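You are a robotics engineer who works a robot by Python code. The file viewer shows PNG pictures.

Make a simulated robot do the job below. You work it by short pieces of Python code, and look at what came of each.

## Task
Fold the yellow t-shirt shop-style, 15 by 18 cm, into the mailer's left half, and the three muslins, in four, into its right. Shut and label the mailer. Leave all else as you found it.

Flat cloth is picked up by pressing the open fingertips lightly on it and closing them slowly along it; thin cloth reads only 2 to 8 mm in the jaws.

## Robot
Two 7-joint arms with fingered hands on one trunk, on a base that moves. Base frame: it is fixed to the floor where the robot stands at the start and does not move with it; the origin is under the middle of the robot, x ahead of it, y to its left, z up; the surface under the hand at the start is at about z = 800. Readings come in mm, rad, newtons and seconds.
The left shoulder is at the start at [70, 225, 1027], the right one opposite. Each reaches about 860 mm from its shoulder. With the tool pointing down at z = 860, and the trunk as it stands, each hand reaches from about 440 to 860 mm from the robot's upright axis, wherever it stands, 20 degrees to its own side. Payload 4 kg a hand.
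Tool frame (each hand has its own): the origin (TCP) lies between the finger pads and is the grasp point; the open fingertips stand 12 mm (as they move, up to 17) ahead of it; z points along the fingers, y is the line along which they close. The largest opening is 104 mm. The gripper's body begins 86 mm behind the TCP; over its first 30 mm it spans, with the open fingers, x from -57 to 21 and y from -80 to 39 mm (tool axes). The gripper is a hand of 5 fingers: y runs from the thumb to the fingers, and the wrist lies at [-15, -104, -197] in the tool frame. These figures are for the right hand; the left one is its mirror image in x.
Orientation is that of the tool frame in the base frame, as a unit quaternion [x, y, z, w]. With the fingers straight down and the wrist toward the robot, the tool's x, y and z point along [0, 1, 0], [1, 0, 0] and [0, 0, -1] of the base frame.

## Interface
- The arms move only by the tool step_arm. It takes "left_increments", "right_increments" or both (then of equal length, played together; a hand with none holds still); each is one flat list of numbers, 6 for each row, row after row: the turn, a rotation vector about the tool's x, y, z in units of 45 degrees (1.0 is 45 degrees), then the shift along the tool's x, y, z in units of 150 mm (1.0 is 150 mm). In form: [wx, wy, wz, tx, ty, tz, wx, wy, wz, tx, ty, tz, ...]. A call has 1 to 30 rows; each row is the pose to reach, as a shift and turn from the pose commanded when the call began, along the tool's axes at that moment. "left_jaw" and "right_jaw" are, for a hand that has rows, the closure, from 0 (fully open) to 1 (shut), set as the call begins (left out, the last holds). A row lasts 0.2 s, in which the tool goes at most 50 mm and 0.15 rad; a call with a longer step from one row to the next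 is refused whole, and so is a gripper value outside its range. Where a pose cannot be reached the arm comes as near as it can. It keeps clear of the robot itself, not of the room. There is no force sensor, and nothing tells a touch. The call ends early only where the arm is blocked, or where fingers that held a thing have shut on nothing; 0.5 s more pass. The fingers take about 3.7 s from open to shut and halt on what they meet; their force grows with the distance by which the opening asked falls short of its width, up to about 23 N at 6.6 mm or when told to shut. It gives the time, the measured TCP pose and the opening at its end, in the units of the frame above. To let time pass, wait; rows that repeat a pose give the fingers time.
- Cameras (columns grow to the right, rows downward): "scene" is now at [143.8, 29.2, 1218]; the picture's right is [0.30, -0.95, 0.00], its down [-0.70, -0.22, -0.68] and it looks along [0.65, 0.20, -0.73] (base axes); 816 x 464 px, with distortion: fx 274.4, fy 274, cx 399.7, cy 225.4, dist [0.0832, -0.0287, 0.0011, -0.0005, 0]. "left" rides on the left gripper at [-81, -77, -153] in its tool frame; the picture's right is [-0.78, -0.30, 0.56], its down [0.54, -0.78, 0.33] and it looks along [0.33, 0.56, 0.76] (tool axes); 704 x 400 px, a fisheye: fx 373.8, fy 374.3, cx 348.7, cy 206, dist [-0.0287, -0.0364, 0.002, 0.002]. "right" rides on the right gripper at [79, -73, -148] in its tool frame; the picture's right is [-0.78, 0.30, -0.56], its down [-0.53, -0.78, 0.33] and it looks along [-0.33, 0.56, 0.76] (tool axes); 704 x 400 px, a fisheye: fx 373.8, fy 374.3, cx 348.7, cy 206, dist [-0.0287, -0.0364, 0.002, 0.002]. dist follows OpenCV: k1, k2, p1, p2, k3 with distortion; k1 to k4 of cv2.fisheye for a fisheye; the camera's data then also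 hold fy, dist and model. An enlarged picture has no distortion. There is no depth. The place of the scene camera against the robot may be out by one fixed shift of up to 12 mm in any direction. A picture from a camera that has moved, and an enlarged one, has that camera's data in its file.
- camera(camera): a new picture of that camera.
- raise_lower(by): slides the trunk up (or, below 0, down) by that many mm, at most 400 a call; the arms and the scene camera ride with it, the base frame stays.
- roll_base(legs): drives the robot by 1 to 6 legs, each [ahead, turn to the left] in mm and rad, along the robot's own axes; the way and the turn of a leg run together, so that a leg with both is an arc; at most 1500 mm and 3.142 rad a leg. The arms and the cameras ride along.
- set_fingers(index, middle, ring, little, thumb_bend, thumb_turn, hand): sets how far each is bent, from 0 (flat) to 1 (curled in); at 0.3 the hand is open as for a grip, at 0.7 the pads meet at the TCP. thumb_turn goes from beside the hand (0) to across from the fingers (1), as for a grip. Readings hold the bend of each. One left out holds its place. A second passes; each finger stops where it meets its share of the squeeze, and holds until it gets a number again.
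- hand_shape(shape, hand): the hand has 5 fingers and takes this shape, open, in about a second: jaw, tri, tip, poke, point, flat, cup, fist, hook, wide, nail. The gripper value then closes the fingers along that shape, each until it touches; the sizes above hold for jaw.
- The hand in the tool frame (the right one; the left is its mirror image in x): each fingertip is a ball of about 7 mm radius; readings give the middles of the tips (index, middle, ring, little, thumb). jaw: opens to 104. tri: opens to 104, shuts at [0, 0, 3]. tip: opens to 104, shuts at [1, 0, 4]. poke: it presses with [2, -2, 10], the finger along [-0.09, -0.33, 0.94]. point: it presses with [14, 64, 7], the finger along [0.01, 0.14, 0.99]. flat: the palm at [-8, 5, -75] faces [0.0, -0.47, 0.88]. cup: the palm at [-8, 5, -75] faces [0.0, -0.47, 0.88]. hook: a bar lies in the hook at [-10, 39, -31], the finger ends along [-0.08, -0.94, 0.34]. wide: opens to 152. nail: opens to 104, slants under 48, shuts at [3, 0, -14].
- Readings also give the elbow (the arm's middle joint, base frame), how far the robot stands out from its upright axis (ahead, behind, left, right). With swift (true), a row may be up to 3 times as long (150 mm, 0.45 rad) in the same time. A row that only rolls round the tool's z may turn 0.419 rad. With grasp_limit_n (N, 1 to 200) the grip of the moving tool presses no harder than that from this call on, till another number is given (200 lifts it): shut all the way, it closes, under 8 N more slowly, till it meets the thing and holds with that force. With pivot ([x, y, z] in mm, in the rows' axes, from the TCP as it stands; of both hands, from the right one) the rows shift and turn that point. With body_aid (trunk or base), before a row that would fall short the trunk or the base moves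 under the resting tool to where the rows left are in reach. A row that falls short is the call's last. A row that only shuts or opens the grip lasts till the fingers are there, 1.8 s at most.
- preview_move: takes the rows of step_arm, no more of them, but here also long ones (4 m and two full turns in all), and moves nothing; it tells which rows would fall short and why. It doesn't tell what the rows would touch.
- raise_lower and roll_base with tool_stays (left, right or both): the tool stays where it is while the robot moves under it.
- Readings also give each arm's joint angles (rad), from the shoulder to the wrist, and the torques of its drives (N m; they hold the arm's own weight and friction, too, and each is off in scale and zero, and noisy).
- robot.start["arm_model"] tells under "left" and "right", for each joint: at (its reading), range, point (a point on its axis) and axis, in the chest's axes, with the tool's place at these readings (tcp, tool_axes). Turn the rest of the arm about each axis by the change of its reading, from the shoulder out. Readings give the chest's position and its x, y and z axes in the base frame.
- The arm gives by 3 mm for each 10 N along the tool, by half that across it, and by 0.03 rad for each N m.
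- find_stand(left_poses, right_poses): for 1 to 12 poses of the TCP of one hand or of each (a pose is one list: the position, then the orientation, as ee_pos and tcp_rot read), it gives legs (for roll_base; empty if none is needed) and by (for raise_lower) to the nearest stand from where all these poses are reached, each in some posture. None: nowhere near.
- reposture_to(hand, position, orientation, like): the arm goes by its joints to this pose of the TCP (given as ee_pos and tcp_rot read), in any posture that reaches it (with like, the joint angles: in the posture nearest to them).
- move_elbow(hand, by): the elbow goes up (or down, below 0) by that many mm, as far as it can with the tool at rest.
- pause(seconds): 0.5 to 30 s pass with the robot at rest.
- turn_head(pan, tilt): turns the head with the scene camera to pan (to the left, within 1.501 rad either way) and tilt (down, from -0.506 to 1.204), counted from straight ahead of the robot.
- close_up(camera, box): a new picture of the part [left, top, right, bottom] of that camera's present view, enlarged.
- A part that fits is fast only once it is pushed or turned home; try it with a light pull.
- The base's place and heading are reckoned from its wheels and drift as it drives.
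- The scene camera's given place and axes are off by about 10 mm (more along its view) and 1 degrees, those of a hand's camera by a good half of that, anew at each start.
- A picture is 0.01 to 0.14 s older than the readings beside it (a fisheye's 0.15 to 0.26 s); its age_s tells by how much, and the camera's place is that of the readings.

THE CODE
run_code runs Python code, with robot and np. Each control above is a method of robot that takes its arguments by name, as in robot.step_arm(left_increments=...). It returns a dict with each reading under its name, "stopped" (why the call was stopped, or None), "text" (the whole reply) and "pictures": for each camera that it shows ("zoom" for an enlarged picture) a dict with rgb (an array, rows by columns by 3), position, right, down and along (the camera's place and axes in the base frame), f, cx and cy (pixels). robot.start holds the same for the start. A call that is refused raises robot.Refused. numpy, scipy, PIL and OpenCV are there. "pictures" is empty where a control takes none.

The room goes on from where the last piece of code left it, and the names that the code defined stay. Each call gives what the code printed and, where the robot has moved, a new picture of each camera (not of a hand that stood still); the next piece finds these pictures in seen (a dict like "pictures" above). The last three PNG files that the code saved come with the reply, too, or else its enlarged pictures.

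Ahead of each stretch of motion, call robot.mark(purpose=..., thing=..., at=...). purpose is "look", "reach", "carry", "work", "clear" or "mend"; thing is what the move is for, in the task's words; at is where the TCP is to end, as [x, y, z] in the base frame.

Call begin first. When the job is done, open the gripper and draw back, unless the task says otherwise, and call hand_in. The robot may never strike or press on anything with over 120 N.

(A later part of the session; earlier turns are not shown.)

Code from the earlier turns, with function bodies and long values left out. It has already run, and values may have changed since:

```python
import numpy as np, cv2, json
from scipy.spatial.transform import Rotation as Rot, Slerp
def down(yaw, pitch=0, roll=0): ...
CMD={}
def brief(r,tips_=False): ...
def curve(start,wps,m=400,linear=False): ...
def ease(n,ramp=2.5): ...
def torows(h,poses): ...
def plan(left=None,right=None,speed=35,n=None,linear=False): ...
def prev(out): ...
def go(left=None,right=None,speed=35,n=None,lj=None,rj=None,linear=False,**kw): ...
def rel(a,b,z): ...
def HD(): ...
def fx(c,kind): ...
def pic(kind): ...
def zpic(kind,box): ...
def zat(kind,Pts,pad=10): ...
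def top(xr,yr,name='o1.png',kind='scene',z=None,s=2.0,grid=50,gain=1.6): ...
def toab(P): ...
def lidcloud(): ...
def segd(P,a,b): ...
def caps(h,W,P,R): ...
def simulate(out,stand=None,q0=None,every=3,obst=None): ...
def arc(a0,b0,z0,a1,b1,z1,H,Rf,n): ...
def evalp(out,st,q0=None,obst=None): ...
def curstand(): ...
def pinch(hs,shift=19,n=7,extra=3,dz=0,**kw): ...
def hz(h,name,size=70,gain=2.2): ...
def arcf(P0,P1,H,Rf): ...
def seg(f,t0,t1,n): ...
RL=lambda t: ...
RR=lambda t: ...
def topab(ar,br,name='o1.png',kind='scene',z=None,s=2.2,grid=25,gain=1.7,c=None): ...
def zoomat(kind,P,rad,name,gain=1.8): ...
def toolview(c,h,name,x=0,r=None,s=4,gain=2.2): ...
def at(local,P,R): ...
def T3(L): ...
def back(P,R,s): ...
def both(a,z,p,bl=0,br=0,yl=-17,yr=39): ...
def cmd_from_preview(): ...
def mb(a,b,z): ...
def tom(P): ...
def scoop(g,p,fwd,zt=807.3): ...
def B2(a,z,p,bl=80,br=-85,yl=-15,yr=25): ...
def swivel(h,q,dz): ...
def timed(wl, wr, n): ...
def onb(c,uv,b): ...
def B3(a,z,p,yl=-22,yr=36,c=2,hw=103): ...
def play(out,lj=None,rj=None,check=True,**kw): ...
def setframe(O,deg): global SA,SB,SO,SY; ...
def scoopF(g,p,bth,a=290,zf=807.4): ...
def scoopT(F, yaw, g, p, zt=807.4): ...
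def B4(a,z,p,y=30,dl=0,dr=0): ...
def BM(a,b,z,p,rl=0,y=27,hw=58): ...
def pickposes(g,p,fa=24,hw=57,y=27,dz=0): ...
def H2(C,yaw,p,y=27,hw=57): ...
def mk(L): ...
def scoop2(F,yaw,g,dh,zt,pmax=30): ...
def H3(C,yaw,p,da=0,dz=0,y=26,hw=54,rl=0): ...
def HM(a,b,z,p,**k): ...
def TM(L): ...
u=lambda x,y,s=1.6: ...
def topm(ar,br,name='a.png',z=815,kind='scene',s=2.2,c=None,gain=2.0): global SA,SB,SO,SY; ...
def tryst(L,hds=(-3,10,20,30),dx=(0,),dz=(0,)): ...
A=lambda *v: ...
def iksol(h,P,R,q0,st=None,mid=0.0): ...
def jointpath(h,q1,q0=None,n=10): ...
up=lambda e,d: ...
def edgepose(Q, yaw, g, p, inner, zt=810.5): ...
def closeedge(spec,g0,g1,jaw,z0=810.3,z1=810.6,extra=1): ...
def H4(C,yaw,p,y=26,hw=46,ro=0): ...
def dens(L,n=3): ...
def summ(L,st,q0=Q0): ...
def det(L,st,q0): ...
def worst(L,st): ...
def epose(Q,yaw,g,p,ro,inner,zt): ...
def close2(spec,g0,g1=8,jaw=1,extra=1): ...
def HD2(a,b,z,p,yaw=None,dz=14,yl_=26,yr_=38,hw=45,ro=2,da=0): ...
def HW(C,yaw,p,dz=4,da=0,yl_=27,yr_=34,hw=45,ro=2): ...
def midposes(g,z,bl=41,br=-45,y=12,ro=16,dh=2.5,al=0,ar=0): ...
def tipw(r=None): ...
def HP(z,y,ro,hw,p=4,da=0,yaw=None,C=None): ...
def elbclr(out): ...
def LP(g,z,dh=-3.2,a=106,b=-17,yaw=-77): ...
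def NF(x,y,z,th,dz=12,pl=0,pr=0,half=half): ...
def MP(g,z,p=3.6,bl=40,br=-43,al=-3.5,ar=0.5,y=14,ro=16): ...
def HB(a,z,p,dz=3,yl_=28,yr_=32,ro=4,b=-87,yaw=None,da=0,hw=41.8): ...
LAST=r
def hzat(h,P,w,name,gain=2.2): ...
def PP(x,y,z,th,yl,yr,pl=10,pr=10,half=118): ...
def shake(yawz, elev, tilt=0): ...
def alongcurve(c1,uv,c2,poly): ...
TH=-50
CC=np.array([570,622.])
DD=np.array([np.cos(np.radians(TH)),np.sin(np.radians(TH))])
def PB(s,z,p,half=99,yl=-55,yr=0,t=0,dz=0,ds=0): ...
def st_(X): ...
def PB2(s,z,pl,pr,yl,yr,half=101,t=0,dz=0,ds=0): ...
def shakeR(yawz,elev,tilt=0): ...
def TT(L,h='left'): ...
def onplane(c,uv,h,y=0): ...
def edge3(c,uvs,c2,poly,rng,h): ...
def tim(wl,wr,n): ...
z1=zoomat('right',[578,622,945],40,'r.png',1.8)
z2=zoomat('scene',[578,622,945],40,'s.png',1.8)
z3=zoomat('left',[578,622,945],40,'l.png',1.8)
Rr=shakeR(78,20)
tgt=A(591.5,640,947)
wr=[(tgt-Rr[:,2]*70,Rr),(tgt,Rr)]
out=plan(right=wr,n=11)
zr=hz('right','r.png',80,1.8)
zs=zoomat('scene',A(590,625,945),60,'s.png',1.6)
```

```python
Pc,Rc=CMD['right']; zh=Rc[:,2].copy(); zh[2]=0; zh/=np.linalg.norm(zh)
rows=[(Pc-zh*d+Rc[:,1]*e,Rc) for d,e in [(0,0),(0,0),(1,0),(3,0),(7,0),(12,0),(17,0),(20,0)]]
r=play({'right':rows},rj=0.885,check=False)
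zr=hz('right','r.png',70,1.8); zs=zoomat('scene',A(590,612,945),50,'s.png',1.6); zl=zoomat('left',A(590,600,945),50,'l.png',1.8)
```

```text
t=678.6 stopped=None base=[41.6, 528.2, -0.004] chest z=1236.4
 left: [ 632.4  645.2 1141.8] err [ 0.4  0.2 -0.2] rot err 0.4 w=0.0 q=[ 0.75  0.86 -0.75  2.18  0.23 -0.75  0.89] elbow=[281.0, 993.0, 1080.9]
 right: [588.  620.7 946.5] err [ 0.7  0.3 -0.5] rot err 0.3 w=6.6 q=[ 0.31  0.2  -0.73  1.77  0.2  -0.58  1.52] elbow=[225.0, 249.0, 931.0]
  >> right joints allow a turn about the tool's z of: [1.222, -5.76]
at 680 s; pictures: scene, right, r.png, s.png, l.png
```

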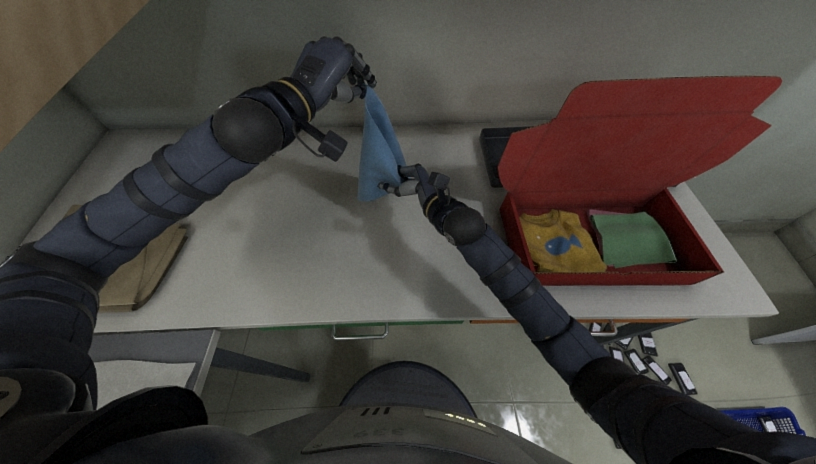

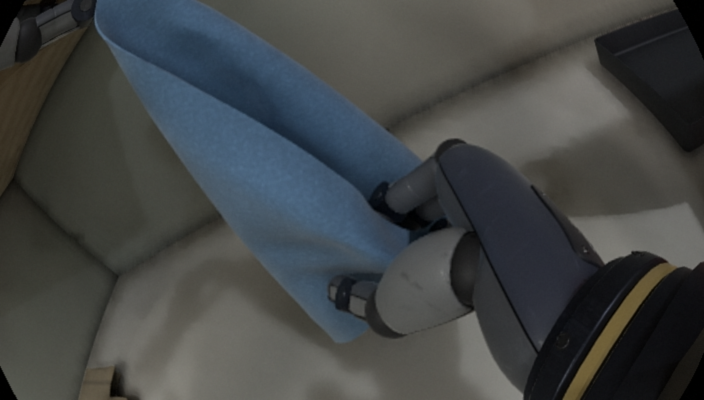

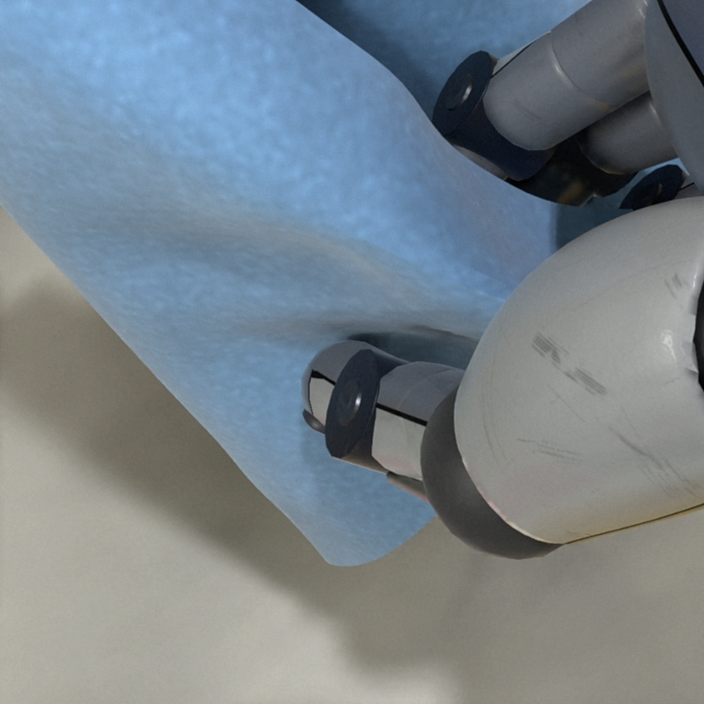

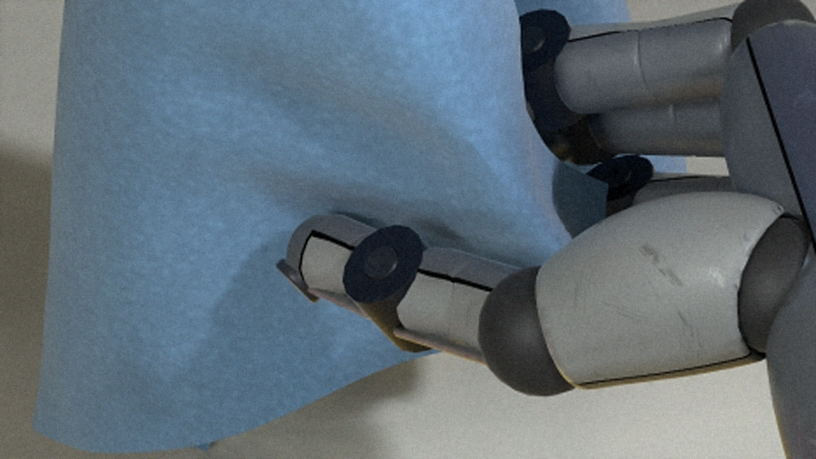

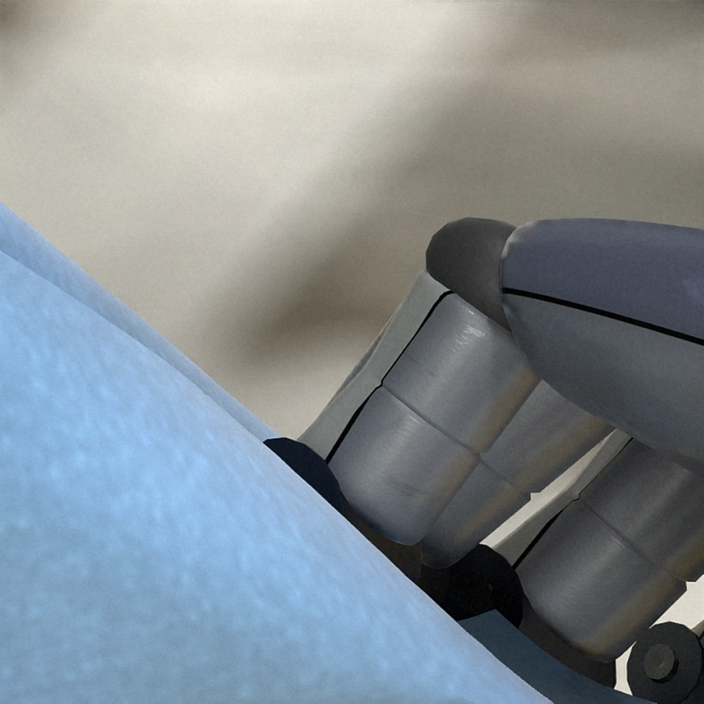

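```python
Pc,Rc=CMD['right']
rows=[(Pc-zh*d,Rc) for d in (0,2,5,7)]
r=play({'right':rows},rj=0.83,check=False)
zr=hz('right','r.png',70,1.8); zs=zoomat('scene',A(590,612,945),50,'s.png',1.6); zl=zoomat('left',A(590,600,945),50,'l.png',1.8)
```

```text
t=682.0 stopped=None base=[41.6, 528.2, -0.004] chest z=1236.4
 left: [ 632.3  645.2 1141.8] err [ 0.3  0.2 -0.2] rot err 0.4 w=0.0 q=[ 0.75  0.86 -0.75  2.18  0.23 -0.75  0.89] elbow=[281.0, 993.0, 1080.9]
 right: [586.5 613.3 946.3] err [ 0.6 -0.3 -0.7] rot err 0.4 w=16.1 q=[ 0.3   0.22 -0.72  1.79  0.21 -0.57  1.52] elbow=[223.0, 242.0, 931.0]
  >> right joints allow a turn about the tool's z of: [1.222, -5.76]
at 682 s; pictures: scene, right, r.png, s.png, l.png
```

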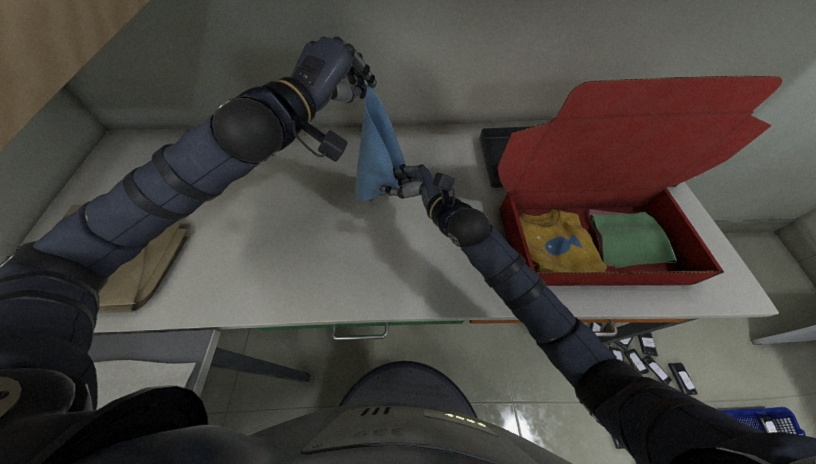

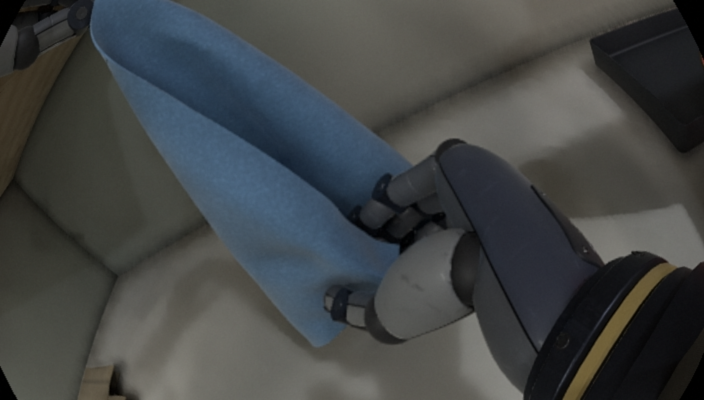

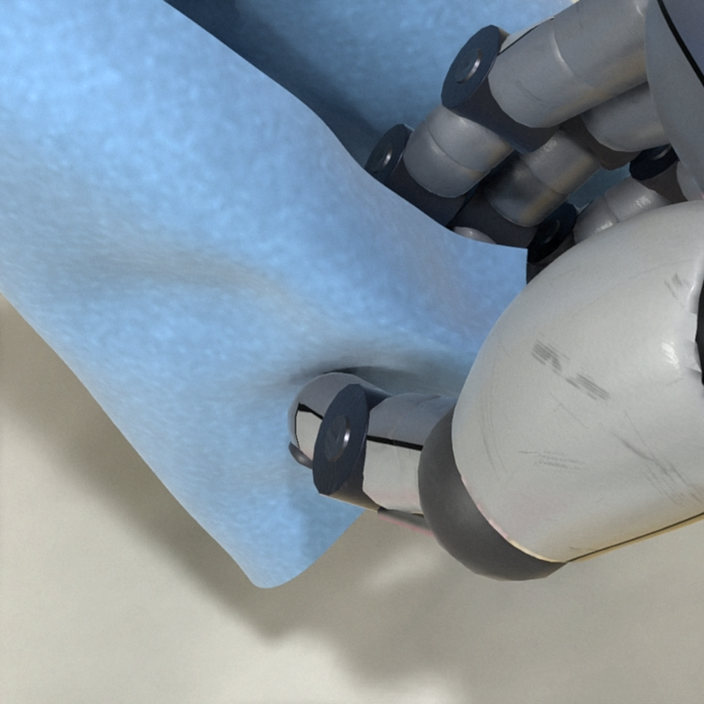

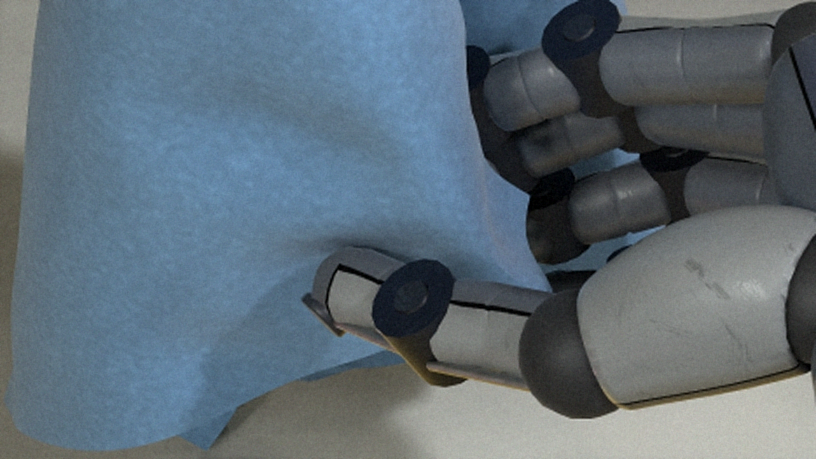

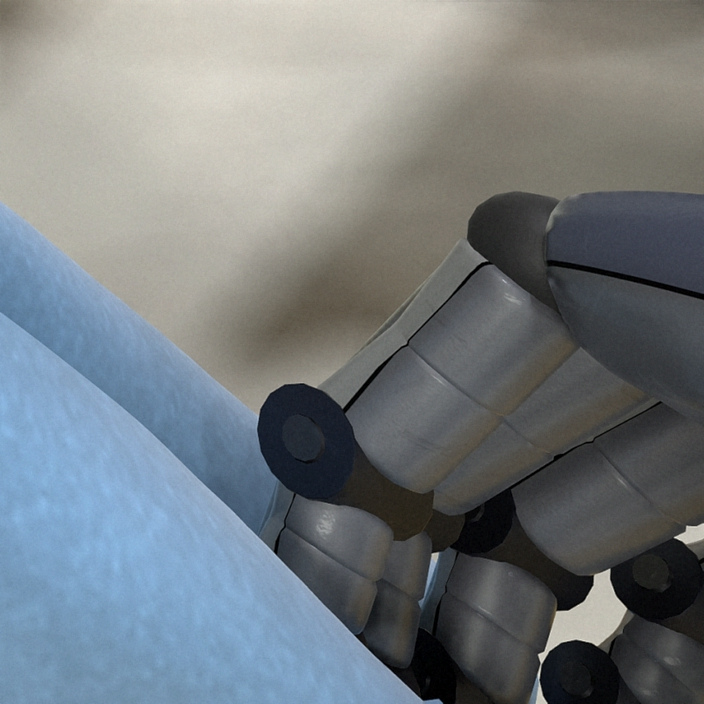

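```python
o=TT([('C1',[(zr,(528,248)),(zs,(529,195))])],'right')
Pc,Rc=CMD['right']
rows=[(Pc-zh*d+A(0,0,e),Rc) for d,e in ((3,0),(8,-.5),(13,-1),(16,-1))]
r=play({'right':rows},check=False)
zr=hz('right','r.png',70,1.8); zs=zoomat('scene',A(590,600,945),50,'s.png',1.6)
```

```text
C1 xyz [607.  590.8 933.3] tool [-18.3  24.8 -12. ] [0.6 0.6]
t=683.1 stopped=None base=[41.6, 528.2, -0.004] chest z=1236.4
 left: [ 632.3  645.1 1141.8] err [ 0.3  0.1 -0.2] rot err 0.4 w=0.0 q=[ 0.75  0.86 -0.75  2.18  0.23 -0.75  0.89] elbow=[281.0, 993.0, 1080.9]
 right: [583.  597.8 946. ] err [ 0.4 -0.1  0. ] rot err 0.3 w=16.1 q=[ 0.29  0.27 -0.71  1.82  0.24 -0.56  1.52] elbow=[219.0, 227.0, 933.0]
  >> right joints allow a turn about the tool's z of: [1.571, -5.76]
at 683 s; pictures: scene, right, r.png, s.png
```

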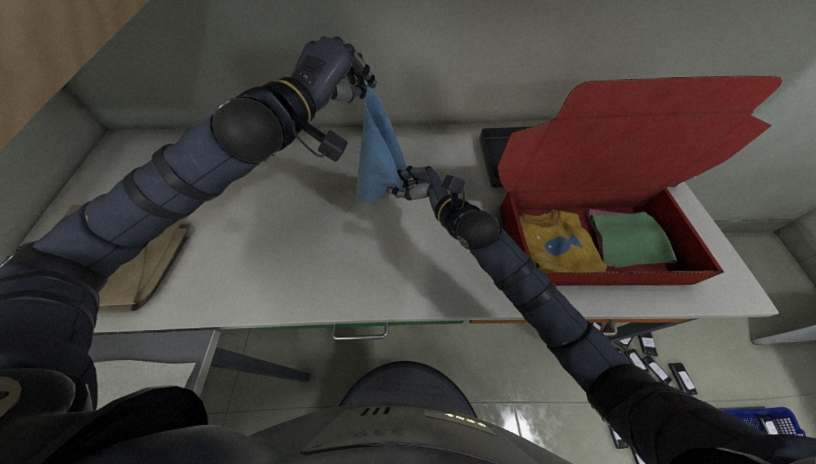

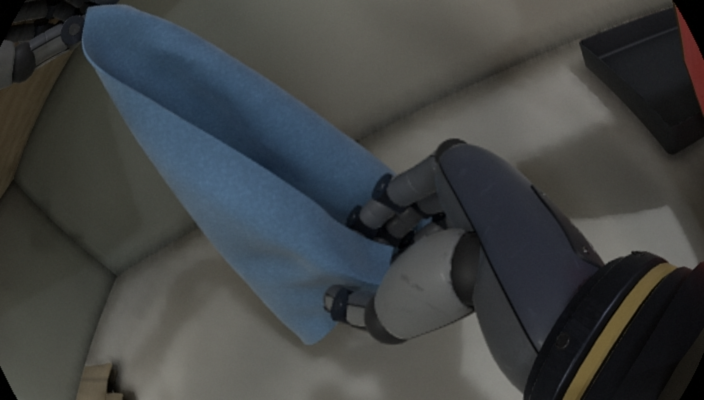

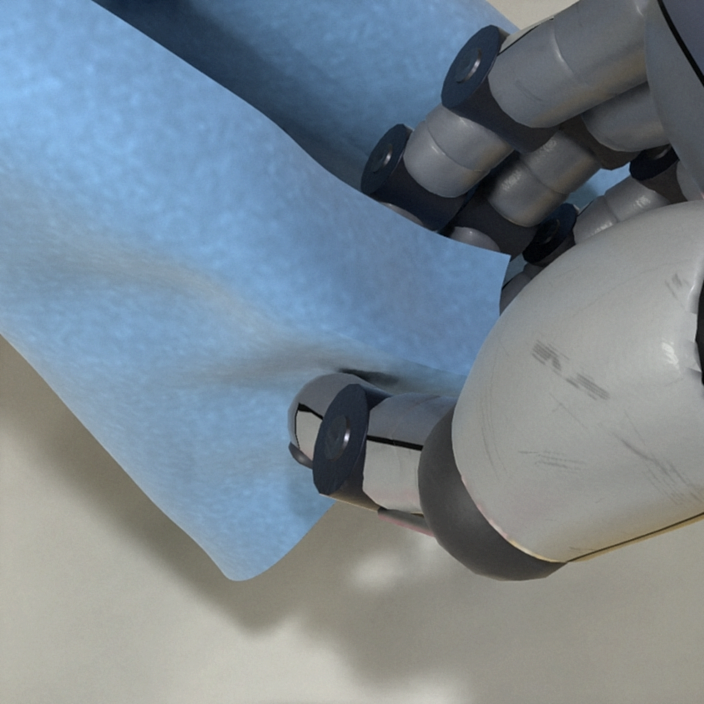

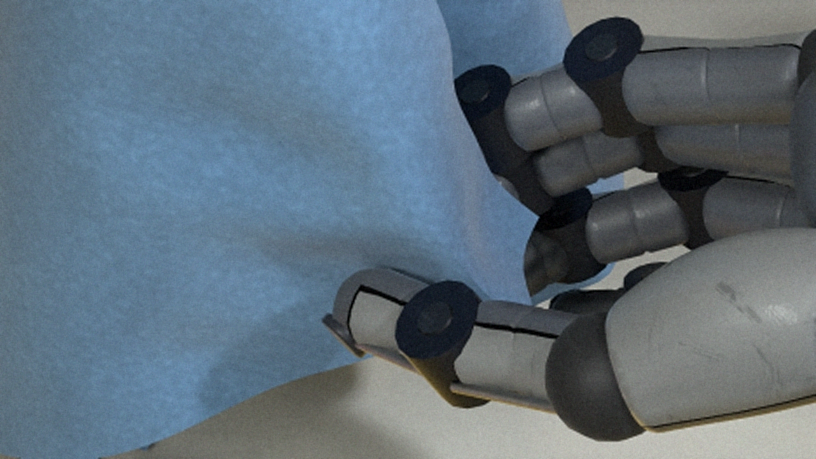

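```python
Pc,Rc=CMD['right']
robot.mark(purpose='reach',thing='blue muslin: pinch its corner with the right hand',at=[582,593,946])
r=play({'right':[(Pc-zh*d,Rc) for d in (3,5,5,5)]},rj=1.0,check=False)
print([v for k,v in LAST.items() if 'right' in k and 'tip' in k])
zr=hz('right','r.png',70,1.8); zs=zoomat('scene',A(590,595,945),50,'s.png',1.6)
print(TH,CC,SY)
```

```text
t=684.6 stopped=None base=[41.6, 528.2, -0.004] chest z=1236.4
 left: [ 632.3  645.1 1141.8] err [ 0.3  0.1 -0.2] rot err 0.4 w=0.0 q=[ 0.75  0.86 -0.75  2.18  0.23 -0.75  0.89] elbow=[281.0, 993.0, 1080.9]
 right: [582.2 593.6 945.5] err [ 0.7  0.6 -0.5] rot err 0.3 w=0.0 q=[ 0.29  0.28 -0.71  1.83  0.25 -0.56  1.52] elbow=[217.0, 223.0, 933.0]
  >> right joints allow a turn about the tool's z of: [1.745, -5.76]
[[[6.9, 4.0, 5.6], [-10.7, 3.1, 3.7], [-27.9, -0.5, 1.8], [-41.9, 2.0, -12.1], [0.5, -6.7, 4.4]]]
-50 [570. 622.] -50
at 687 s; pictures: scene, right, r.png, s.png
```

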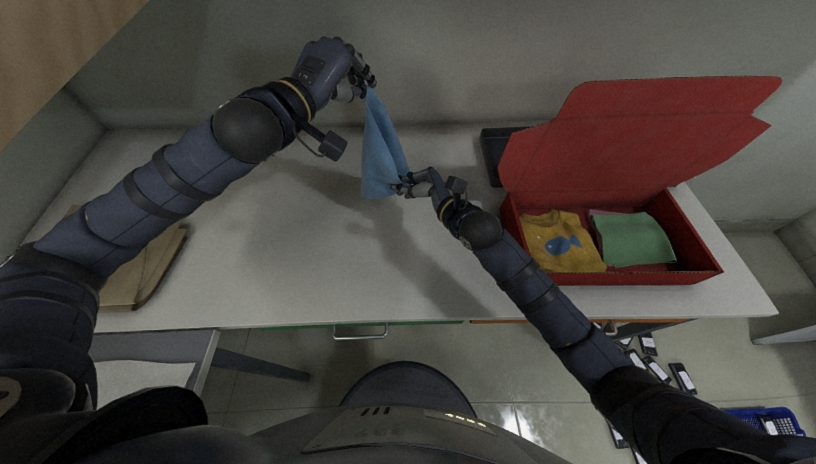

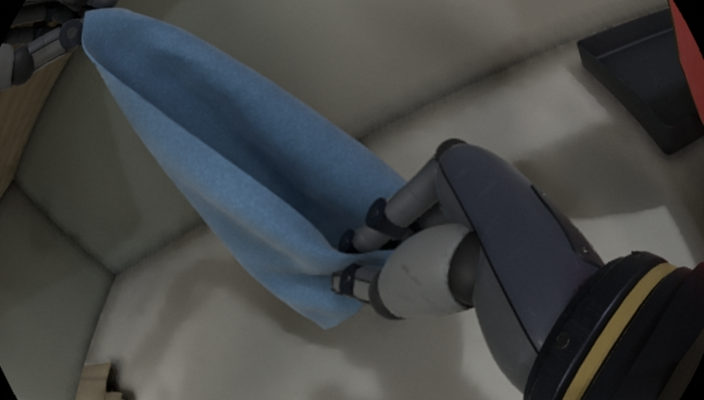

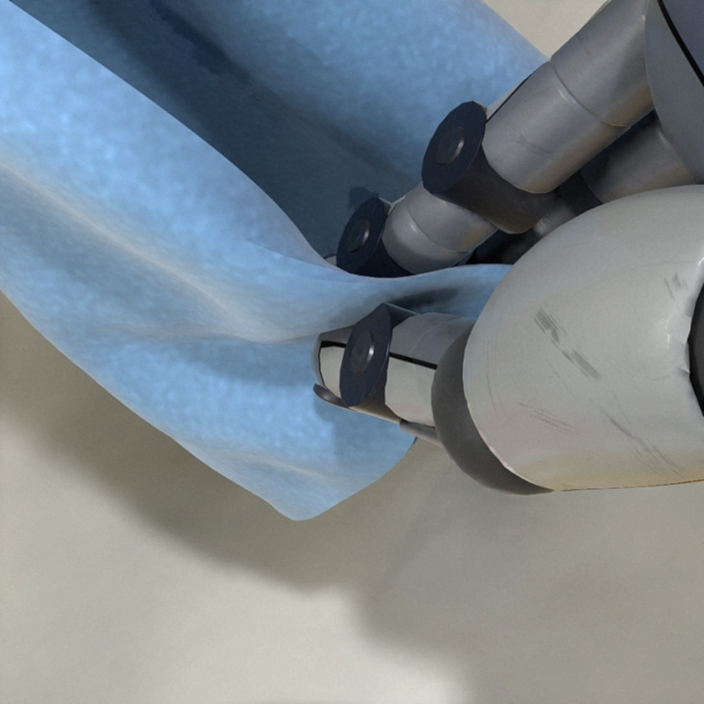

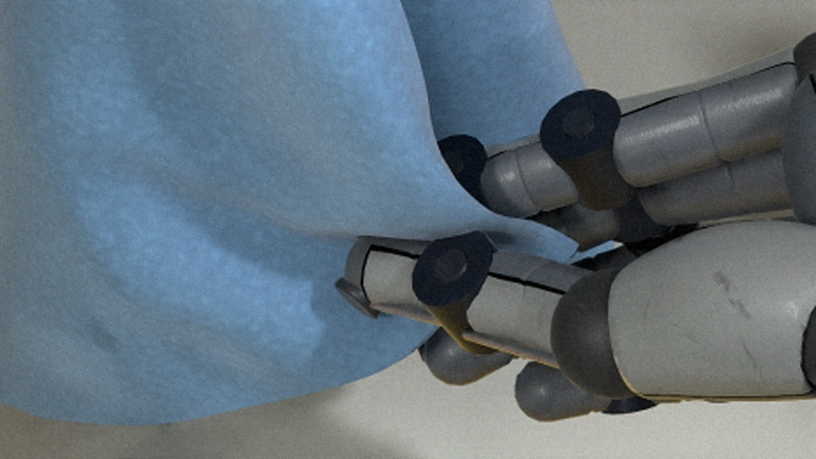

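```python
def setlay(th,cc):
    global TH,CC,DD
    TH=th; CC=np.array(cc,float); DD=np.array([np.cos(np.radians(th)),np.sin(np.radians(th))]); setframe(CC,th)
def chain(ws,q0=None,start=None,k=4):
    # ws: list of (left,right) poses; evaluates by linear subdivision
    L=[start or (CMD['left'],CMD['right'])]+list(ws); res=[]; q=q0
    for a,b in zip(L[:-1],L[1:]):
        out={}
        for i,h in enumerate(('left','right')):
            sl=Slerp([0,1],Rot.from_matrix([a[i][1],b[i][1]]))
            out[h]=[(a[i][0]+(b[i][0]-a[i][0])*t,sl(t).as_matrix()) for t in np.linspace(0,1,k+1)[1:]]
        e=evalp(out,curstand(),q0=q); q=e[2]; res.append(e)
        print('  L',e[0]['left'],'R',e[0]['right'],e[1],np.round(q['left'],1),np.round(q['right'],1))
    return q
for th,cc in [(-45,(605,585)),(-40,(600,590))]:
    setlay(th,cc); print(th,cc)
    ws=[((A(640,690,1115),down(-32,40,0)),(A(555,560,1000),down(22,15,28))),
        PB2(-95,1075,28,22,-40,18,half=106),
        PB2(-25,1010,15,12,-45,8,half=106),
        PB2(90,905,10,10,-50,-2,half=106),
        PB2(20,890,25,25,-50,0,half=106),
        PB2(-48,819,38,38,-52,2,half=106),
        PB2(-95,824,38,38,-52,6,half=120)]
    q=chain(ws)
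```

```text
-45 (605, 585)
  L [0, (0.35, 4), (19, 'fore-cab')] R [0, (0.51, 4), (95, 'fore-lid')] (132, 'cam-cam') [ 0.9  1.1 -0.9  2.1  0.7 -0.5  0.6] [ 0.9  0.6 -1.1  2.   0.7 -0.9  1. ]
  L [0, (0.47, 4), (4, 'fore-cab')] R [0, (0.14, 6), (143, 'palm-lid')] (132, 'cam-cam') [ 1.1  1.2 -1.1  2.   1.3 -0.5  0.1] [ 1.1  0.2 -1.3  2.4  0.2 -1.9  1.3]
  L [0, (0.59, 4), (10, 'fore-cab')] R [0, (0.17, 6), (148, 'palm-lid')] (116, 'cam-cam') [ 1.2  0.9 -1.2  1.7  1.4 -0.7 -0. ] [ 1.1  0.4 -1.4  2.2  0.4 -1.7  1.4]
  L [0, (0.81, 2), (38, 'upper-cab')] R [0, (0.36, 6), (33, 'palm-lid')] (100, 'cam-cam') [ 1.2  0.4 -1.3  1.   1.5 -0.7 -0.4] [ 1.   0.6 -1.4  1.9  0.3 -1.4  1.4]
  L [0, (0.9, 2), (62, 'upper-cab')] R [0, (0.46, 6), (52, 'palm-lid')] (108, 'cam-cam') [ 0.9  0.7 -1.1  1.4  1.7 -0.5 -0.7] [ 0.9  0.5 -1.6  2.  -0.2 -1.5  1.6]
  L [0, (0.74, 5), (113, 'upper-cab')] R [0, (0.46, 6), (104, 'fore-lid')] (136, 'cam-cam') [ 0.4  0.6 -0.6  1.3  2.1 -0.6 -1.5] [ 0.6  0.3 -1.7  1.8 -0.7 -1.5  1.7]
  L [0, (0.75, 5), (167, 'upper-cab')] R [0, (0.48, 6), (113, 'fore-lid')] (167, 'cam-cam') [ 0.3  0.7 -0.5  1.3  2.1 -0.7 -1.6] [ 0.5  0.3 -1.7  1.8 -0.8 -1.5  1.6]
-40 (600, 590)
  L [0, (0.35, 4), (19, 'fore-cab')] R [0, (0.51, 4), (95, 'fore-lid')] (132, 'cam-cam') [ 0.9  1.1 -0.9  2.1  0.7 -0.5  0.6] [ 0.9  0.6 -1.1  2.   0.7 -0.9  1. ]
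  L [0, (0.45, 4), (2, 'fore-cab')] R [0, (0.13, 6), (141, 'palm-lid')] (135, 'cam-cam') [ 1.1  1.3 -1.1  2.   1.3 -0.5  0.1] [ 1.1  0.3 -1.3  2.4  0.2 -1.9  1.3]
  L [0, (0.53, 4), (10, 'fore-cab')] R [0, (0.16, 6), (146, 'palm-lid')] (115, 'cam-cam') [ 1.2  0.9 -1.2  1.7  1.4 -0.7 -0. ] [ 1.1  0.4 -1.4  2.2  0.4 -1.7  1.4]
  L [0, (0.87, 2), (42, 'upper-cab')] R [0, (0.36, 6), (33, 'palm-lid')] (98, 'cam-cam') [ 1.1  0.5 -1.3  1.1  1.5 -0.7 -0.4] [ 1.   0.6 -1.4  1.9  0.3 -1.4  1.4]
  L [0, (0.95, 2), (62, 'upper-cab')] R [0, (0.47, 6), (52, 'palm-lid')] (106, 'cam-cam') [ 0.8  0.7 -1.1  1.4  1.7 -0.5 -0.7] [ 0.9  0.5 -1.6  2.  -0.2 -1.5  1.6]
  L [0, (0.73, 5), (117, 'upper-cab')] R [0, (0.46, 6), (104, 'fore-lid')] (136, 'cam-cam') [ 0.4  0.6 -0.6  1.3  2.1 -0.6 -1.6] [ 0.6  0.3 -1.7  1.8 -0.7 -1.5  1.7]
  L [0, (0.73, 5), (170, 'upper-cab')] R [0, (0.48, 6), (114, 'fore-lid')] (167, 'cam-cam') [ 0.2  0.7 -0.4  1.4  2.1 -0.7 -1.6] [ 0.5  0.3 -1.7  1.9 -0.9 -1.5  1.6]
at 687 s; pictures: none, as the robot has not moved
```

```python
for th,cc,pl,yl in [(-45,(612,590),50,-28),(-45,(612,590),55,-35),(-42,(615,595),50,-22)]:
    setlay(th,cc); print(th,cc,pl,yl)
    ws=[((A(635,680,1115),down(-26,50,0)),(A(558,562,1000),down(26,15,28))),
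        PB2(-92,1066,pl,20,yl,28,half=107,dz=12),
        PB2(-25,1005,38,12,-36,16,half=107,dz=12),
        PB2(85,905,20,12,-48,2,half=107,dz=12),
        PB2(20,890,28,26,-50,0,half=107),
        PB2(-45,819,38,38,-52,0,half=107,ds=-15)]
    q=chain(ws)
```

```text
-45 (612, 590) 50 -28
  L [0, (0.33, 4), (61, 'fore-cab')] R [0, (0.55, 4), (94, 'fore-lid')] (118, 'cam-cam') [ 0.6  1.  -0.7  2.1  0.2 -0.6  0.9] [ 0.9  0.6 -1.1  2.   0.8 -0.8  0.9]
  L [0, (0.38, 4), (69, 'fore-cab')] R [0, (0.18, 4), (139, 'palm-lid')] (114, 'cam-palm') [ 0.4  1.1 -0.6  2.1  0.1 -0.3  1. ] [ 1.1  0.4 -1.3  2.3  0.4 -1.6  1.2]
  L [0, (0.48, 4), (73, 'fore-cab')] R [0, (0.21, 4), (145, 'palm-lid')] (118, 'cam-palm') [ 1.   1.  -1.2  1.8  0.5 -0.2  0.7] [ 1.1  0.5 -1.3  2.2  0.4 -1.6  1.3]
  L [0, (0.19, 3), (-45, 'upper-cab')] R [0, (0.38, 4), (38, 'palm-lid')] (111, 'cam-cam') [ 1.6  0.4 -2.4  1.1  0.7  0.2  1.1] [ 1.   0.6 -1.4  1.9  0.2 -1.3  1.4]
  L [0, (0.31, 3), (-33, 'upper-cab')] R [0, (0.48, 6), (56, 'palm-lid')] (117, 'cam-cam') [ 1.4  0.7 -2.   1.3  0.5  0.2  0.9] [ 0.8  0.5 -1.5  2.  -0.3 -1.5  1.5]
  L [0, (0.68, 3), (28, 'upper-cab')] R [0, (0.48, 6), (102, 'fore-lid')] (138, 'cam-cam') [ 1.   0.8 -1.7  1.2  0.5  0.5  0.7] [ 0.6  0.3 -1.6  1.8 -0.7 -1.5  1.7]
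-45 (612, 590) 55 -35
  L [0, (0.33, 4), (61, 'fore-cab')] R [0, (0.55, 4), (94, 'fore-lid')] (118, 'cam-cam') [ 0.6  1.  -0.7  2.1  0.2 -0.6  0.9] [ 0.9  0.6 -1.1  2.   0.8 -0.8  0.9]
  L [0, (0.39, 4), (72, 'fore-cab')] R [0, (0.18, 4), (139, 'palm-lid')] (122, 'cam-cam') [ 0.4  1.1 -0.6  2.   0.1 -0.   1. ] [ 1.1  0.4 -1.3  2.3  0.4 -1.6  1.2]
  L [0, (0.55, 4), (61, 'upper-cab')] R [0, (0.21, 4), (145, 'palm-lid')] (120, 'cam-cam') [ 1.1  1.  -1.3  1.8  0.4 -0.2  0.9] [ 1.1  0.5 -1.3  2.2  0.4 -1.6  1.3]
  L [0, (0.17, 3), (-39, 'upper-cab')] R [0, (0.38, 4), (38, 'palm-lid')] (111, 'cam-cam') [ 1.6  0.4 -2.4  1.1  0.8  0.2  1.1] [ 1.   0.6 -1.4  1.9  0.2 -1.3  1.4]
  L [0, (0.29, 3), (-35, 'upper-cab')] R [0, (0.48, 6), (56, 'palm-lid')] (117, 'cam-cam') [ 1.4  0.7 -2.   1.3  0.6  0.2  0.9] [ 0.8  0.5 -1.5  2.  -0.3 -1.5  1.5]
  L [0, (0.66, 3), (26, 'upper-cab')] R [0, (0.48, 6), (102, 'fore-lid')] (138, 'cam-cam') [ 1.   0.8 -1.7  1.2  0.5  0.5  0.7] [ 0.6  0.3 -1.6  1.8 -0.7 -1.5  1.7]
-42 (615, 595) 50 -22
  L [0, (0.33, 4), (61, 'fore-cab')] R [0, (0.55, 4), (94, 'fore-lid')] (118, 'cam-cam') [ 0.6  1.  -0.7  2.1  0.2 -0.6  0.9] [ 0.9  0.6 -1.1  2.   0.8 -0.8  0.9]
  L [0, (0.35, 4), (71, 'fore-cab')] R [0, (0.18, 4), (138, 'palm-lid')] (104, 'cam-palm') [ 0.3  1.  -0.5  2.2  0.  -0.4  1.1] [ 1.1  0.4 -1.3  2.3  0.4 -1.6  1.2]
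  L [0, (0.43, 4), (72, 'fore-cab')] R [0, (0.22, 4), (142, 'palm-lid')] (113, 'cam-palm') [ 1.   1.  -1.2  1.8  0.6 -0.2  0.7] [ 1.1  0.5 -1.3  2.2  0.4 -1.6  1.2]
  L [0, (0.19, 3), (-51, 'upper-cab')] R [0, (0.4, 4), (38, 'palm-lid')] (110, 'cam-cam') [ 1.6  0.4 -2.4  1.1  0.7  0.2  1.2] [ 1.   0.5 -1.4  1.9  0.2 -1.3  1.3]
  L [0, (0.31, 3), (-33, 'upper-cab')] R [0, (0.5, 6), (55, 'palm-lid')] (116, 'cam-cam') [ 1.4  0.7 -2.   1.3  0.5  0.2  1. ] [ 0.8  0.4 -1.5  2.  -0.2 -1.5  1.5]
  L [0, (0.69, 3), (30, 'upper-cab')] R [0, (0.5, 6), (100, 'fore-lid')] (138, 'cam-cam') [ 1.   0.8 -1.6  1.2  0.4  0.5  0.7] [ 0.6  0.3 -1.6  1.7 -0.7 -1.5  1.7]
at 687 s; pictures: none, as the robot has not moved
```

```python
for th,cc in [(-38,(610,600)),(-30,(610,610))]:
    setlay(th,cc); print(th,cc)
    ws=[((A(635,680,1115),down(-22,48,0)),(A(558,562,1000),down(26,15,28))),
        PB2(-92,1066,46,20,-16,28,half=107,dz=12),
        PB2(-25,1005,30,12,-18,18,half=107,dz=12),
        PB2(85,905,12,12,-28,4,half=107,dz=12),
        PB2(20,890,24,26,-28,2,half=107),
        PB2(-45,819,36,38,-30,2,half=107,ds=-15),
        PB2(-95,830,36,38,-30,6,half=115,ds=-15)]
    q=chain(ws)
    setframe(cc,th+90); print(' second fold')
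    a=MP(30.5,900); b=MP(30.5,813)
    q=chain([tuple(a),tuple(b)],q0=q,start=ws[-1],k=8)
```

```text
-38 (610, 600)
  L [0, (0.33, 4), (61, 'fore-cab')] R [0, (0.55, 4), (94, 'fore-lid')] (107, 'cam-cam') [ 0.7  0.9 -0.7  2.2  0.2 -0.7  0.9] [ 0.9  0.6 -1.1  2.   0.8 -0.8  0.9]
  L [0, (0.26, 4), (69, 'fore-cab')] R [0, (0.16, 4), (137, 'palm-lid')] (95, 'cam-palm') [ 0.4  1.1 -0.6  2.3 -0.  -0.7  1.1] [ 1.1  0.4 -1.3  2.3  0.4 -1.6  1.2]
  L [0, (0.31, 4), (83, 'fore-cab')] R [0, (0.2, 4), (141, 'palm-lid')] (83, 'cam-cam') [ 0.7  0.9 -0.9  2.   0.4 -0.8  0.8] [ 1.1  0.5 -1.3  2.2  0.4 -1.5  1.2]
  L [0, (0.66, 4), (73, 'upper-cab')] R [0, (0.4, 4), (41, 'palm-lid')] (80, 'cam-cam') [ 1.   0.5 -1.1  1.3  0.9 -0.7  0.3] [ 1.   0.5 -1.4  1.9  0.2 -1.3  1.3]
  L [0, (0.93, 4), (81, 'upper-cab')] R [0, (0.54, 4), (56, 'palm-lid')] (84, 'cam-cam') [ 0.8  0.7 -1.   1.6  0.6 -0.5  0.5] [ 0.8  0.5 -1.5  2.  -0.2 -1.5  1.5]
  L [0, (0.91, 4), (127, 'upper-cab')] R [0, (0.55, 6), (101, 'fore-lid')] (92, 'cam-cam') [ 0.3  0.8 -0.8  1.6  0.3 -0.1  0.5] [ 0.6  0.3 -1.6  1.8 -0.8 -1.5  1.7]
  L [0, (0.84, 4), (168, 'upper-cab')] R [0, (0.55, 6), (111, 'fore-lid')] (106, 'cam-cam') [ 0.2  0.9 -0.7  1.7  0.3 -0.   0.6] [ 0.5  0.3 -1.6  1.9 -0.8 -1.5  1.6]
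 second fold
  L [0, (0.29, 2), (179, 'cam-lid')] R [0, (0.58, 4), (6, 'fore-lid')] (-2, 'cam-cam') [ 0.2 -0.1 -0.4  2.  -0.5 -1.6  1. ] [ 1.3  0.2 -1.6  1.   2.  -0.9 -0.6]
  L [0, (0.3, 2), (179, 'cam-lid')] R [0, (0.5, 2), (-6, 'fore-lid')] (7, 'cam-cam') [ 0.1 -0.  -0.5  1.8 -0.5 -1.4  1.2] [ 1.1  0.1 -1.4  0.7  1.9 -0.9 -0.8]
-30 (610, 610)
  L [0, (0.33, 4), (61, 'fore-cab')] R [0, (0.55, 4), (94, 'fore-lid')] (107, 'cam-cam') [ 0.7  0.9 -0.7  2.2  0.2 -0.7  0.9] [ 0.9  0.6 -1.1  2.   0.8 -0.8  0.9]
  L [0, (0.2, 4), (68, 'fore-cab')] R [0, (0.16, 4), (135, 'palm-lid')] (102, 'cam-cam') [ 0.3  1.1 -0.5  2.3 -0.  -0.7  1.2] [ 1.1  0.4 -1.3  2.4  0.4 -1.6  1.2]
  L [0, (0.26, 4), (78, 'fore-cab')] R [0, (0.21, 4), (134, 'palm-lid')] (81, 'cam-cam') [ 0.7  0.9 -0.8  2.   0.4 -0.8  0.8] [ 1.1  0.5 -1.3  2.1  0.4 -1.5  1.2]
  L [0, (0.62, 4), (71, 'upper-cab')] R [0, (0.45, 4), (49, 'palm-lid')] (74, 'cam-cam') [ 1.   0.6 -1.1  1.3  0.9 -0.7  0.3] [ 1.   0.5 -1.4  1.8  0.3 -1.3  1.3]
  L [0, (0.89, 4), (81, 'upper-cab')] R [0, (0.58, 6), (59, 'palm-lid')] (76, 'cam-cam') [ 0.7  0.8 -1.   1.6  0.6 -0.5  0.5] [ 0.8  0.4 -1.5  1.9 -0.2 -1.4  1.5]
  L [0, (0.86, 4), (131, 'upper-cab')] R [0, (0.57, 6), (97, 'fore-lid')] (86, 'cam-cam') [ 0.3  0.8 -0.7  1.6  0.3 -0.   0.5] [ 0.6  0.3 -1.6  1.8 -0.7 -1.4  1.7]
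  L [0, (0.78, 4), (173, 'upper-cab')] R [0, (0.58, 6), (107, 'fore-lid')] (102, 'cam-cam') [ 0.1  0.9 -0.6  1.7  0.3 -0.   0.5] [ 0.5  0.3 -1.6  1.9 -0.8 -1.4  1.6]
 second fold
  L [0, (0.22, 2), (173, 'cam-lid')] R [0, (0.5, 2), (16, 'fore-lid')] (-2, 'cam-cam') [ 0.2 -0.2 -0.4  1.9 -0.6 -1.6  1.1] [ 1.3  0.1 -1.5  0.7  2.1 -1.  -0.8]
  L [0, (0.26, 2), (173, 'cam-lid')] R [1, (0.25, 4), (7, 'fore-lid')] (7, 'cam-cam') [ 0.1 -0.  -0.5  1.8 -0.6 -1.4  1.3] [ 1.1 -0.1 -1.1  0.3  1.7 -1.1 -1.1]
at 687 s; pictures: none, as the robot has not moved
```

```python
for th,cc,pr,yr in [(-46,(592,640),6,22),(-46,(592,640),12,32),(-48,(600,635),0,25)]:
    setlay(th,cc); print(th,cc,pr,yr)
    ws=[((A(632,690,1112),down(-22,48,0)),(A(550,572,1000),down(26,10,26))),
        PB2(-88,1066,46,pr,-20,yr,half=107,dz=12),
        PB2(-25,1005,32,6,-22,yr-8,half=107,dz=12),
        PB2(85,905,16,10,-30,4,half=107,dz=12),
        PB2(20,890,24,26,-30,2,half=107),
        PB2(-45,819,36,38,-26,2,half=107,ds=-15),
        PB2(-95,830,36,38,-22,6,half=115,ds=-15)]
    q=chain(ws)
    setframe(cc,th+90); print(' second fold')
    a=MP(30.5,900); b=MP(30.5,813)
    q=chain([tuple(a),tuple(b)],q0=q,start=ws[-1],k=8)
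```

```text
-46 (592, 640) 6 22
  L [0, (0.32, 4), (61, 'fore-cab')] R [0, (0.56, 4), (96, 'fore-lid')] (95, 'cam-cam') [ 0.6  1.  -0.7  2.2  0.2 -0.7  0.9] [ 1.   0.5 -1.1  2.   0.8 -1.   1. ]
  L [0, (0.32, 4), (62, 'fore-cab')] R [0, (0.23, 6), (158, 'upper-lid')] (80, 'cam-cam') [ 0.3  1.2 -0.5  2.2  0.1 -0.4  1.1] [ 1.3  0.1 -1.3  2.1  0.7 -1.8  1.4]
  L [0, (0.38, 4), (68, 'wrist-cab')] R [0, (0.28, 6), (159, 'upper-lid')] (75, 'cam-cam') [ 0.7  1.  -0.9  2.   0.4 -0.6  0.8] [ 1.3  0.3 -1.5  2.1  0.6 -1.6  1.5]
  L [0, (0.66, 4), (67, 'upper-cab')] R [0, (0.46, 4), (92, 'palm-lid')] (75, 'cam-cam') [ 1.   0.6 -1.2  1.4  0.9 -0.6  0.3] [ 1.2  0.5 -1.7  1.9  0.3 -1.4  1.6]
  L [0, (0.91, 4), (76, 'upper-cab')] R [0, (0.37, 6), (110, 'palm-lid')] (88, 'cam-cam') [ 0.8  0.8 -1.1  1.6  0.7 -0.4  0.5] [ 1.   0.3 -1.8  2.  -0.1 -1.6  1.7]
  L [0, (0.9, 4), (123, 'upper-cab')] R [0, (0.34, 6), (95, 'upper-lid')] (98, 'cam-cam') [ 0.2  0.8 -0.7  1.6  0.2 -0.1  0.6] [ 0.7  0.2 -1.8  1.7 -0.6 -1.7  1.8]
  L [0, (0.82, 4), (176, 'upper-cab')] R [0, (0.37, 6), (96, 'upper-lid')] (103, 'cam-cam') [ 0.1  0.8 -0.5  1.7  0.2 -0.1  0.6] [ 0.5  0.1 -1.7  1.7 -0.8 -1.6  1.6]
 second fold
  L [0, (0.43, 4), (192, 'upper-cab')] R [0, (0.58, 6), (41, 'fore-lid')] (-4, 'cam-cam') [ 0.2  0.1 -0.4  2.1 -0.2 -1.5  0.9] [ 1.3  0.2 -1.6  1.2  1.8 -0.7 -0.2]
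  L [0, (0.45, 4), (206, 'upper-cab')] R [0, (0.56, 2), (34, 'fore-lid')] (7, 'cam-cam') [ 0.1  0.1 -0.4  1.9 -0.3 -1.3  1. ] [ 1.1  0.2 -1.5  0.9  1.8 -0.7 -0.4]
-46 (592, 640) 12 32
  L [0, (0.32, 4), (61, 'fore-cab')] R [0, (0.56, 4), (96, 'fore-lid')] (95, 'cam-cam') [ 0.6  1.  -0.7  2.2  0.2 -0.7  0.9] [ 1.   0.5 -1.1  2.   0.8 -1.   1. ]
  L [0, (0.32, 4), (62, 'fore-cab')] R [0, (0.32, 4), (159, 'wrist-lid')] (80, 'cam-palm') [ 0.3  1.2 -0.5  2.2  0.1 -0.4  1.1] [ 1.2  0.2 -1.3  2.2  0.6 -1.6  1.2]
  L [0, (0.38, 4), (68, 'wrist-cab')] R [0, (0.34, 4), (172, 'upper-lid')] (79, 'cam-palm') [ 0.7  1.  -0.9  2.   0.4 -0.6  0.8] [ 1.2  0.3 -1.4  2.1  0.6 -1.5  1.2]
  L [0, (0.66, 4), (67, 'upper-cab')] R [0, (0.45, 4), (92, 'palm-lid')] (83, 'cam-cam') [ 1.   0.6 -1.2  1.4  0.9 -0.6  0.3] [ 1.1  0.5 -1.5  1.9  0.3 -1.4  1.5]
  L [0, (0.91, 4), (76, 'upper-cab')] R [0, (0.39, 6), (110, 'palm-lid')] (88, 'cam-cam') [ 0.8  0.8 -1.1  1.6  0.7 -0.4  0.5] [ 0.9  0.3 -1.7  2.  -0.2 -1.6  1.6]
  L [0, (0.9, 4), (123, 'upper-cab')] R [0, (0.38, 6), (97, 'upper-lid')] (98, 'cam-cam') [ 0.2  0.8 -0.7  1.6  0.2 -0.1  0.6] [ 0.6  0.2 -1.8  1.7 -0.7 -1.6  1.7]
  L [0, (0.82, 4), (176, 'upper-cab')] R [0, (0.42, 6), (102, 'upper-lid')] (103, 'cam-cam') [ 0.1  0.8 -0.5  1.7  0.2 -0.1  0.6] [ 0.5  0.1 -1.7  1.7 -0.8 -1.6  1.6]
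 second fold
  L [0, (0.43, 4), (192, 'upper-cab')] R [0, (0.62, 6), (40, 'fore-lid')] (-4, 'cam-cam') [ 0.2  0.1 -0.4  2.1 -0.2 -1.5  0.9] [ 1.3  0.2 -1.6  1.2  1.8 -0.7 -0.2]
  L [0, (0.45, 4), (206, 'upper-cab')] R [0, (0.56, 2), (34, 'fore-lid')] (7, 'cam-cam') [ 0.1  0.1 -0.4  1.9 -0.3 -1.3  1. ] [ 1.1  0.2 -1.5  0.9  1.7 -0.7 -0.4]
-48 (600, 635) 0 25
  L [0, (0.32, 4), (61, 'fore-cab')] R [0, (0.56, 4), (96, 'fore-lid')] (95, 'cam-cam') [ 0.6  1.  -0.7  2.2  0.2 -0.7  0.9] [ 1.   0.5 -1.1  2.   0.8 -1.   1. ]
  L [0, (0.34, 4), (63, 'fore-cab')] R [0, (0.3, 6), (157, 'upper-lid')] (72, 'cam-palm') [ 0.4  1.2 -0.5  2.1  0.1 -0.4  1.1] [ 1.4  0.1 -1.3  2.   0.8 -1.7  1.3]
  L [0, (0.42, 4), (71, 'wrist-cab')] R [0, (0.35, 6), (159, 'upper-lid')] (72, 'cam-palm') [ 0.8  1.  -0.9  1.9  0.5 -0.6  0.8] [ 1.4  0.3 -1.5  2.1  0.6 -1.5  1.4]
  L [0, (0.69, 4), (65, 'upper-cab')] R [0, (0.47, 4), (87, 'palm-lid')] (79, 'cam-palm') [ 1.   0.6 -1.2  1.4  0.9 -0.6  0.3] [ 1.2  0.5 -1.7  1.9  0.3 -1.4  1.6]
  L [0, (0.95, 4), (73, 'upper-cab')] R [0, (0.39, 6), (105, 'palm-lid')] (90, 'cam-cam') [ 0.8  0.8 -1.1  1.6  0.7 -0.4  0.4] [ 1.   0.3 -1.8  1.9 -0.1 -1.6  1.7]
  L [0, (0.93, 4), (119, 'upper-cab')] R [0, (0.36, 6), (95, 'upper-lid')] (96, 'cam-palm') [ 0.3  0.8 -0.7  1.5  0.2 -0.1  0.6] [ 0.7  0.2 -1.8  1.7 -0.6 -1.6  1.8]
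  L [0, (0.86, 4), (173, 'upper-cab')] R [0, (0.39, 6), (96, 'upper-lid')] (100, 'cam-palm') [ 0.1  0.8 -0.5  1.7  0.2 -0.1  0.6] [ 0.6  0.1 -1.7  1.7 -0.8 -1.6  1.6]
 second fold
  L [0, (0.46, 4), (189, 'upper-cab')] R [0, (0.6, 6), (36, 'fore-lid')] (-4, 'cam-cam') [ 0.2  0.1 -0.4  2.  -0.2 -1.5  0.9] [ 1.3  0.3 -1.6  1.2  1.8 -0.7 -0.2]
  L [0, (0.48, 4), (204, 'upper-cab')] R [0, (0.57, 2), (29, 'fore-lid')] (7, 'cam-cam') [ 0.1  0.2 -0.4  1.9 -0.2 -1.3  1. ] [ 1.1  0.2 -1.5  0.9  1.8 -0.7 -0.4]
at 687 s; pictures: none, as the robot has not moved
```

```python
setlay(-47,(588,640))
a=PB2(-88,1068,46,10,-20,30,half=106,dz=12)
wl=[(A(628,692,1114),down(-22,48,0)),a[0]]; wr=[(A(548,575,1000),down(26,10,26)),a[1]]
out=tim(wl,wr,14); e=evalp(out,curstand()); print(len(out['left']),e[:2]); print([round(np.linalg.norm(x[0]-y[0])) for x,y in zip(out['left'],out['right'])])
robot.mark(purpose='carry',thing='blue muslin: spread it between both hands',at=[float(v) for v in a[0][0].round()])
r=play(out)
zs=zoomat('scene',[530,700,950],170,'s.png',1.6); zl=hz('left','l.png',90,2.0); zr=hz('right','r.png',90,2.0)
```

```text
14 ({'left': [0, (0.31, 4), (59, 'fore-cab')], 'right': [0, (0.34, 6), (84, 'fore-lid')]}, (75, 'cam-palm'))
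[209, 209, 208, 204, 199, 193, 188, 184, 182, 182, 186, 197, 208, 212]
t=690.2 stopped=None base=[41.6, 528.2, -0.004] chest z=1236.4
 left: [ 605.7  776.9 1073.6] err [ 0.2  0.2 -0.4] rot err 0.5 w=0.0 q=[ 0.26  1.21 -0.45  2.18  0.08 -0.42  1.13] elbow=[167.0, 1059.0, 1120.0]
 right: [ 451.2  632.2 1061.4] err [ 0.7  0.1 -0.6] rot err 0.2 w=0.0 q=[ 1.23  0.15 -1.3   2.16  0.59 -1.7   1.2 ] elbow=[424.0, 271.0, 1133.0]
  >> left joints allow a turn about the tool's z of: [0.349, -2.094] | right joints allow a turn about the tool's z of: [1.571, -4.189]
at 693 s; pictures: scene, right, left, s.png, l.png, r.png
```

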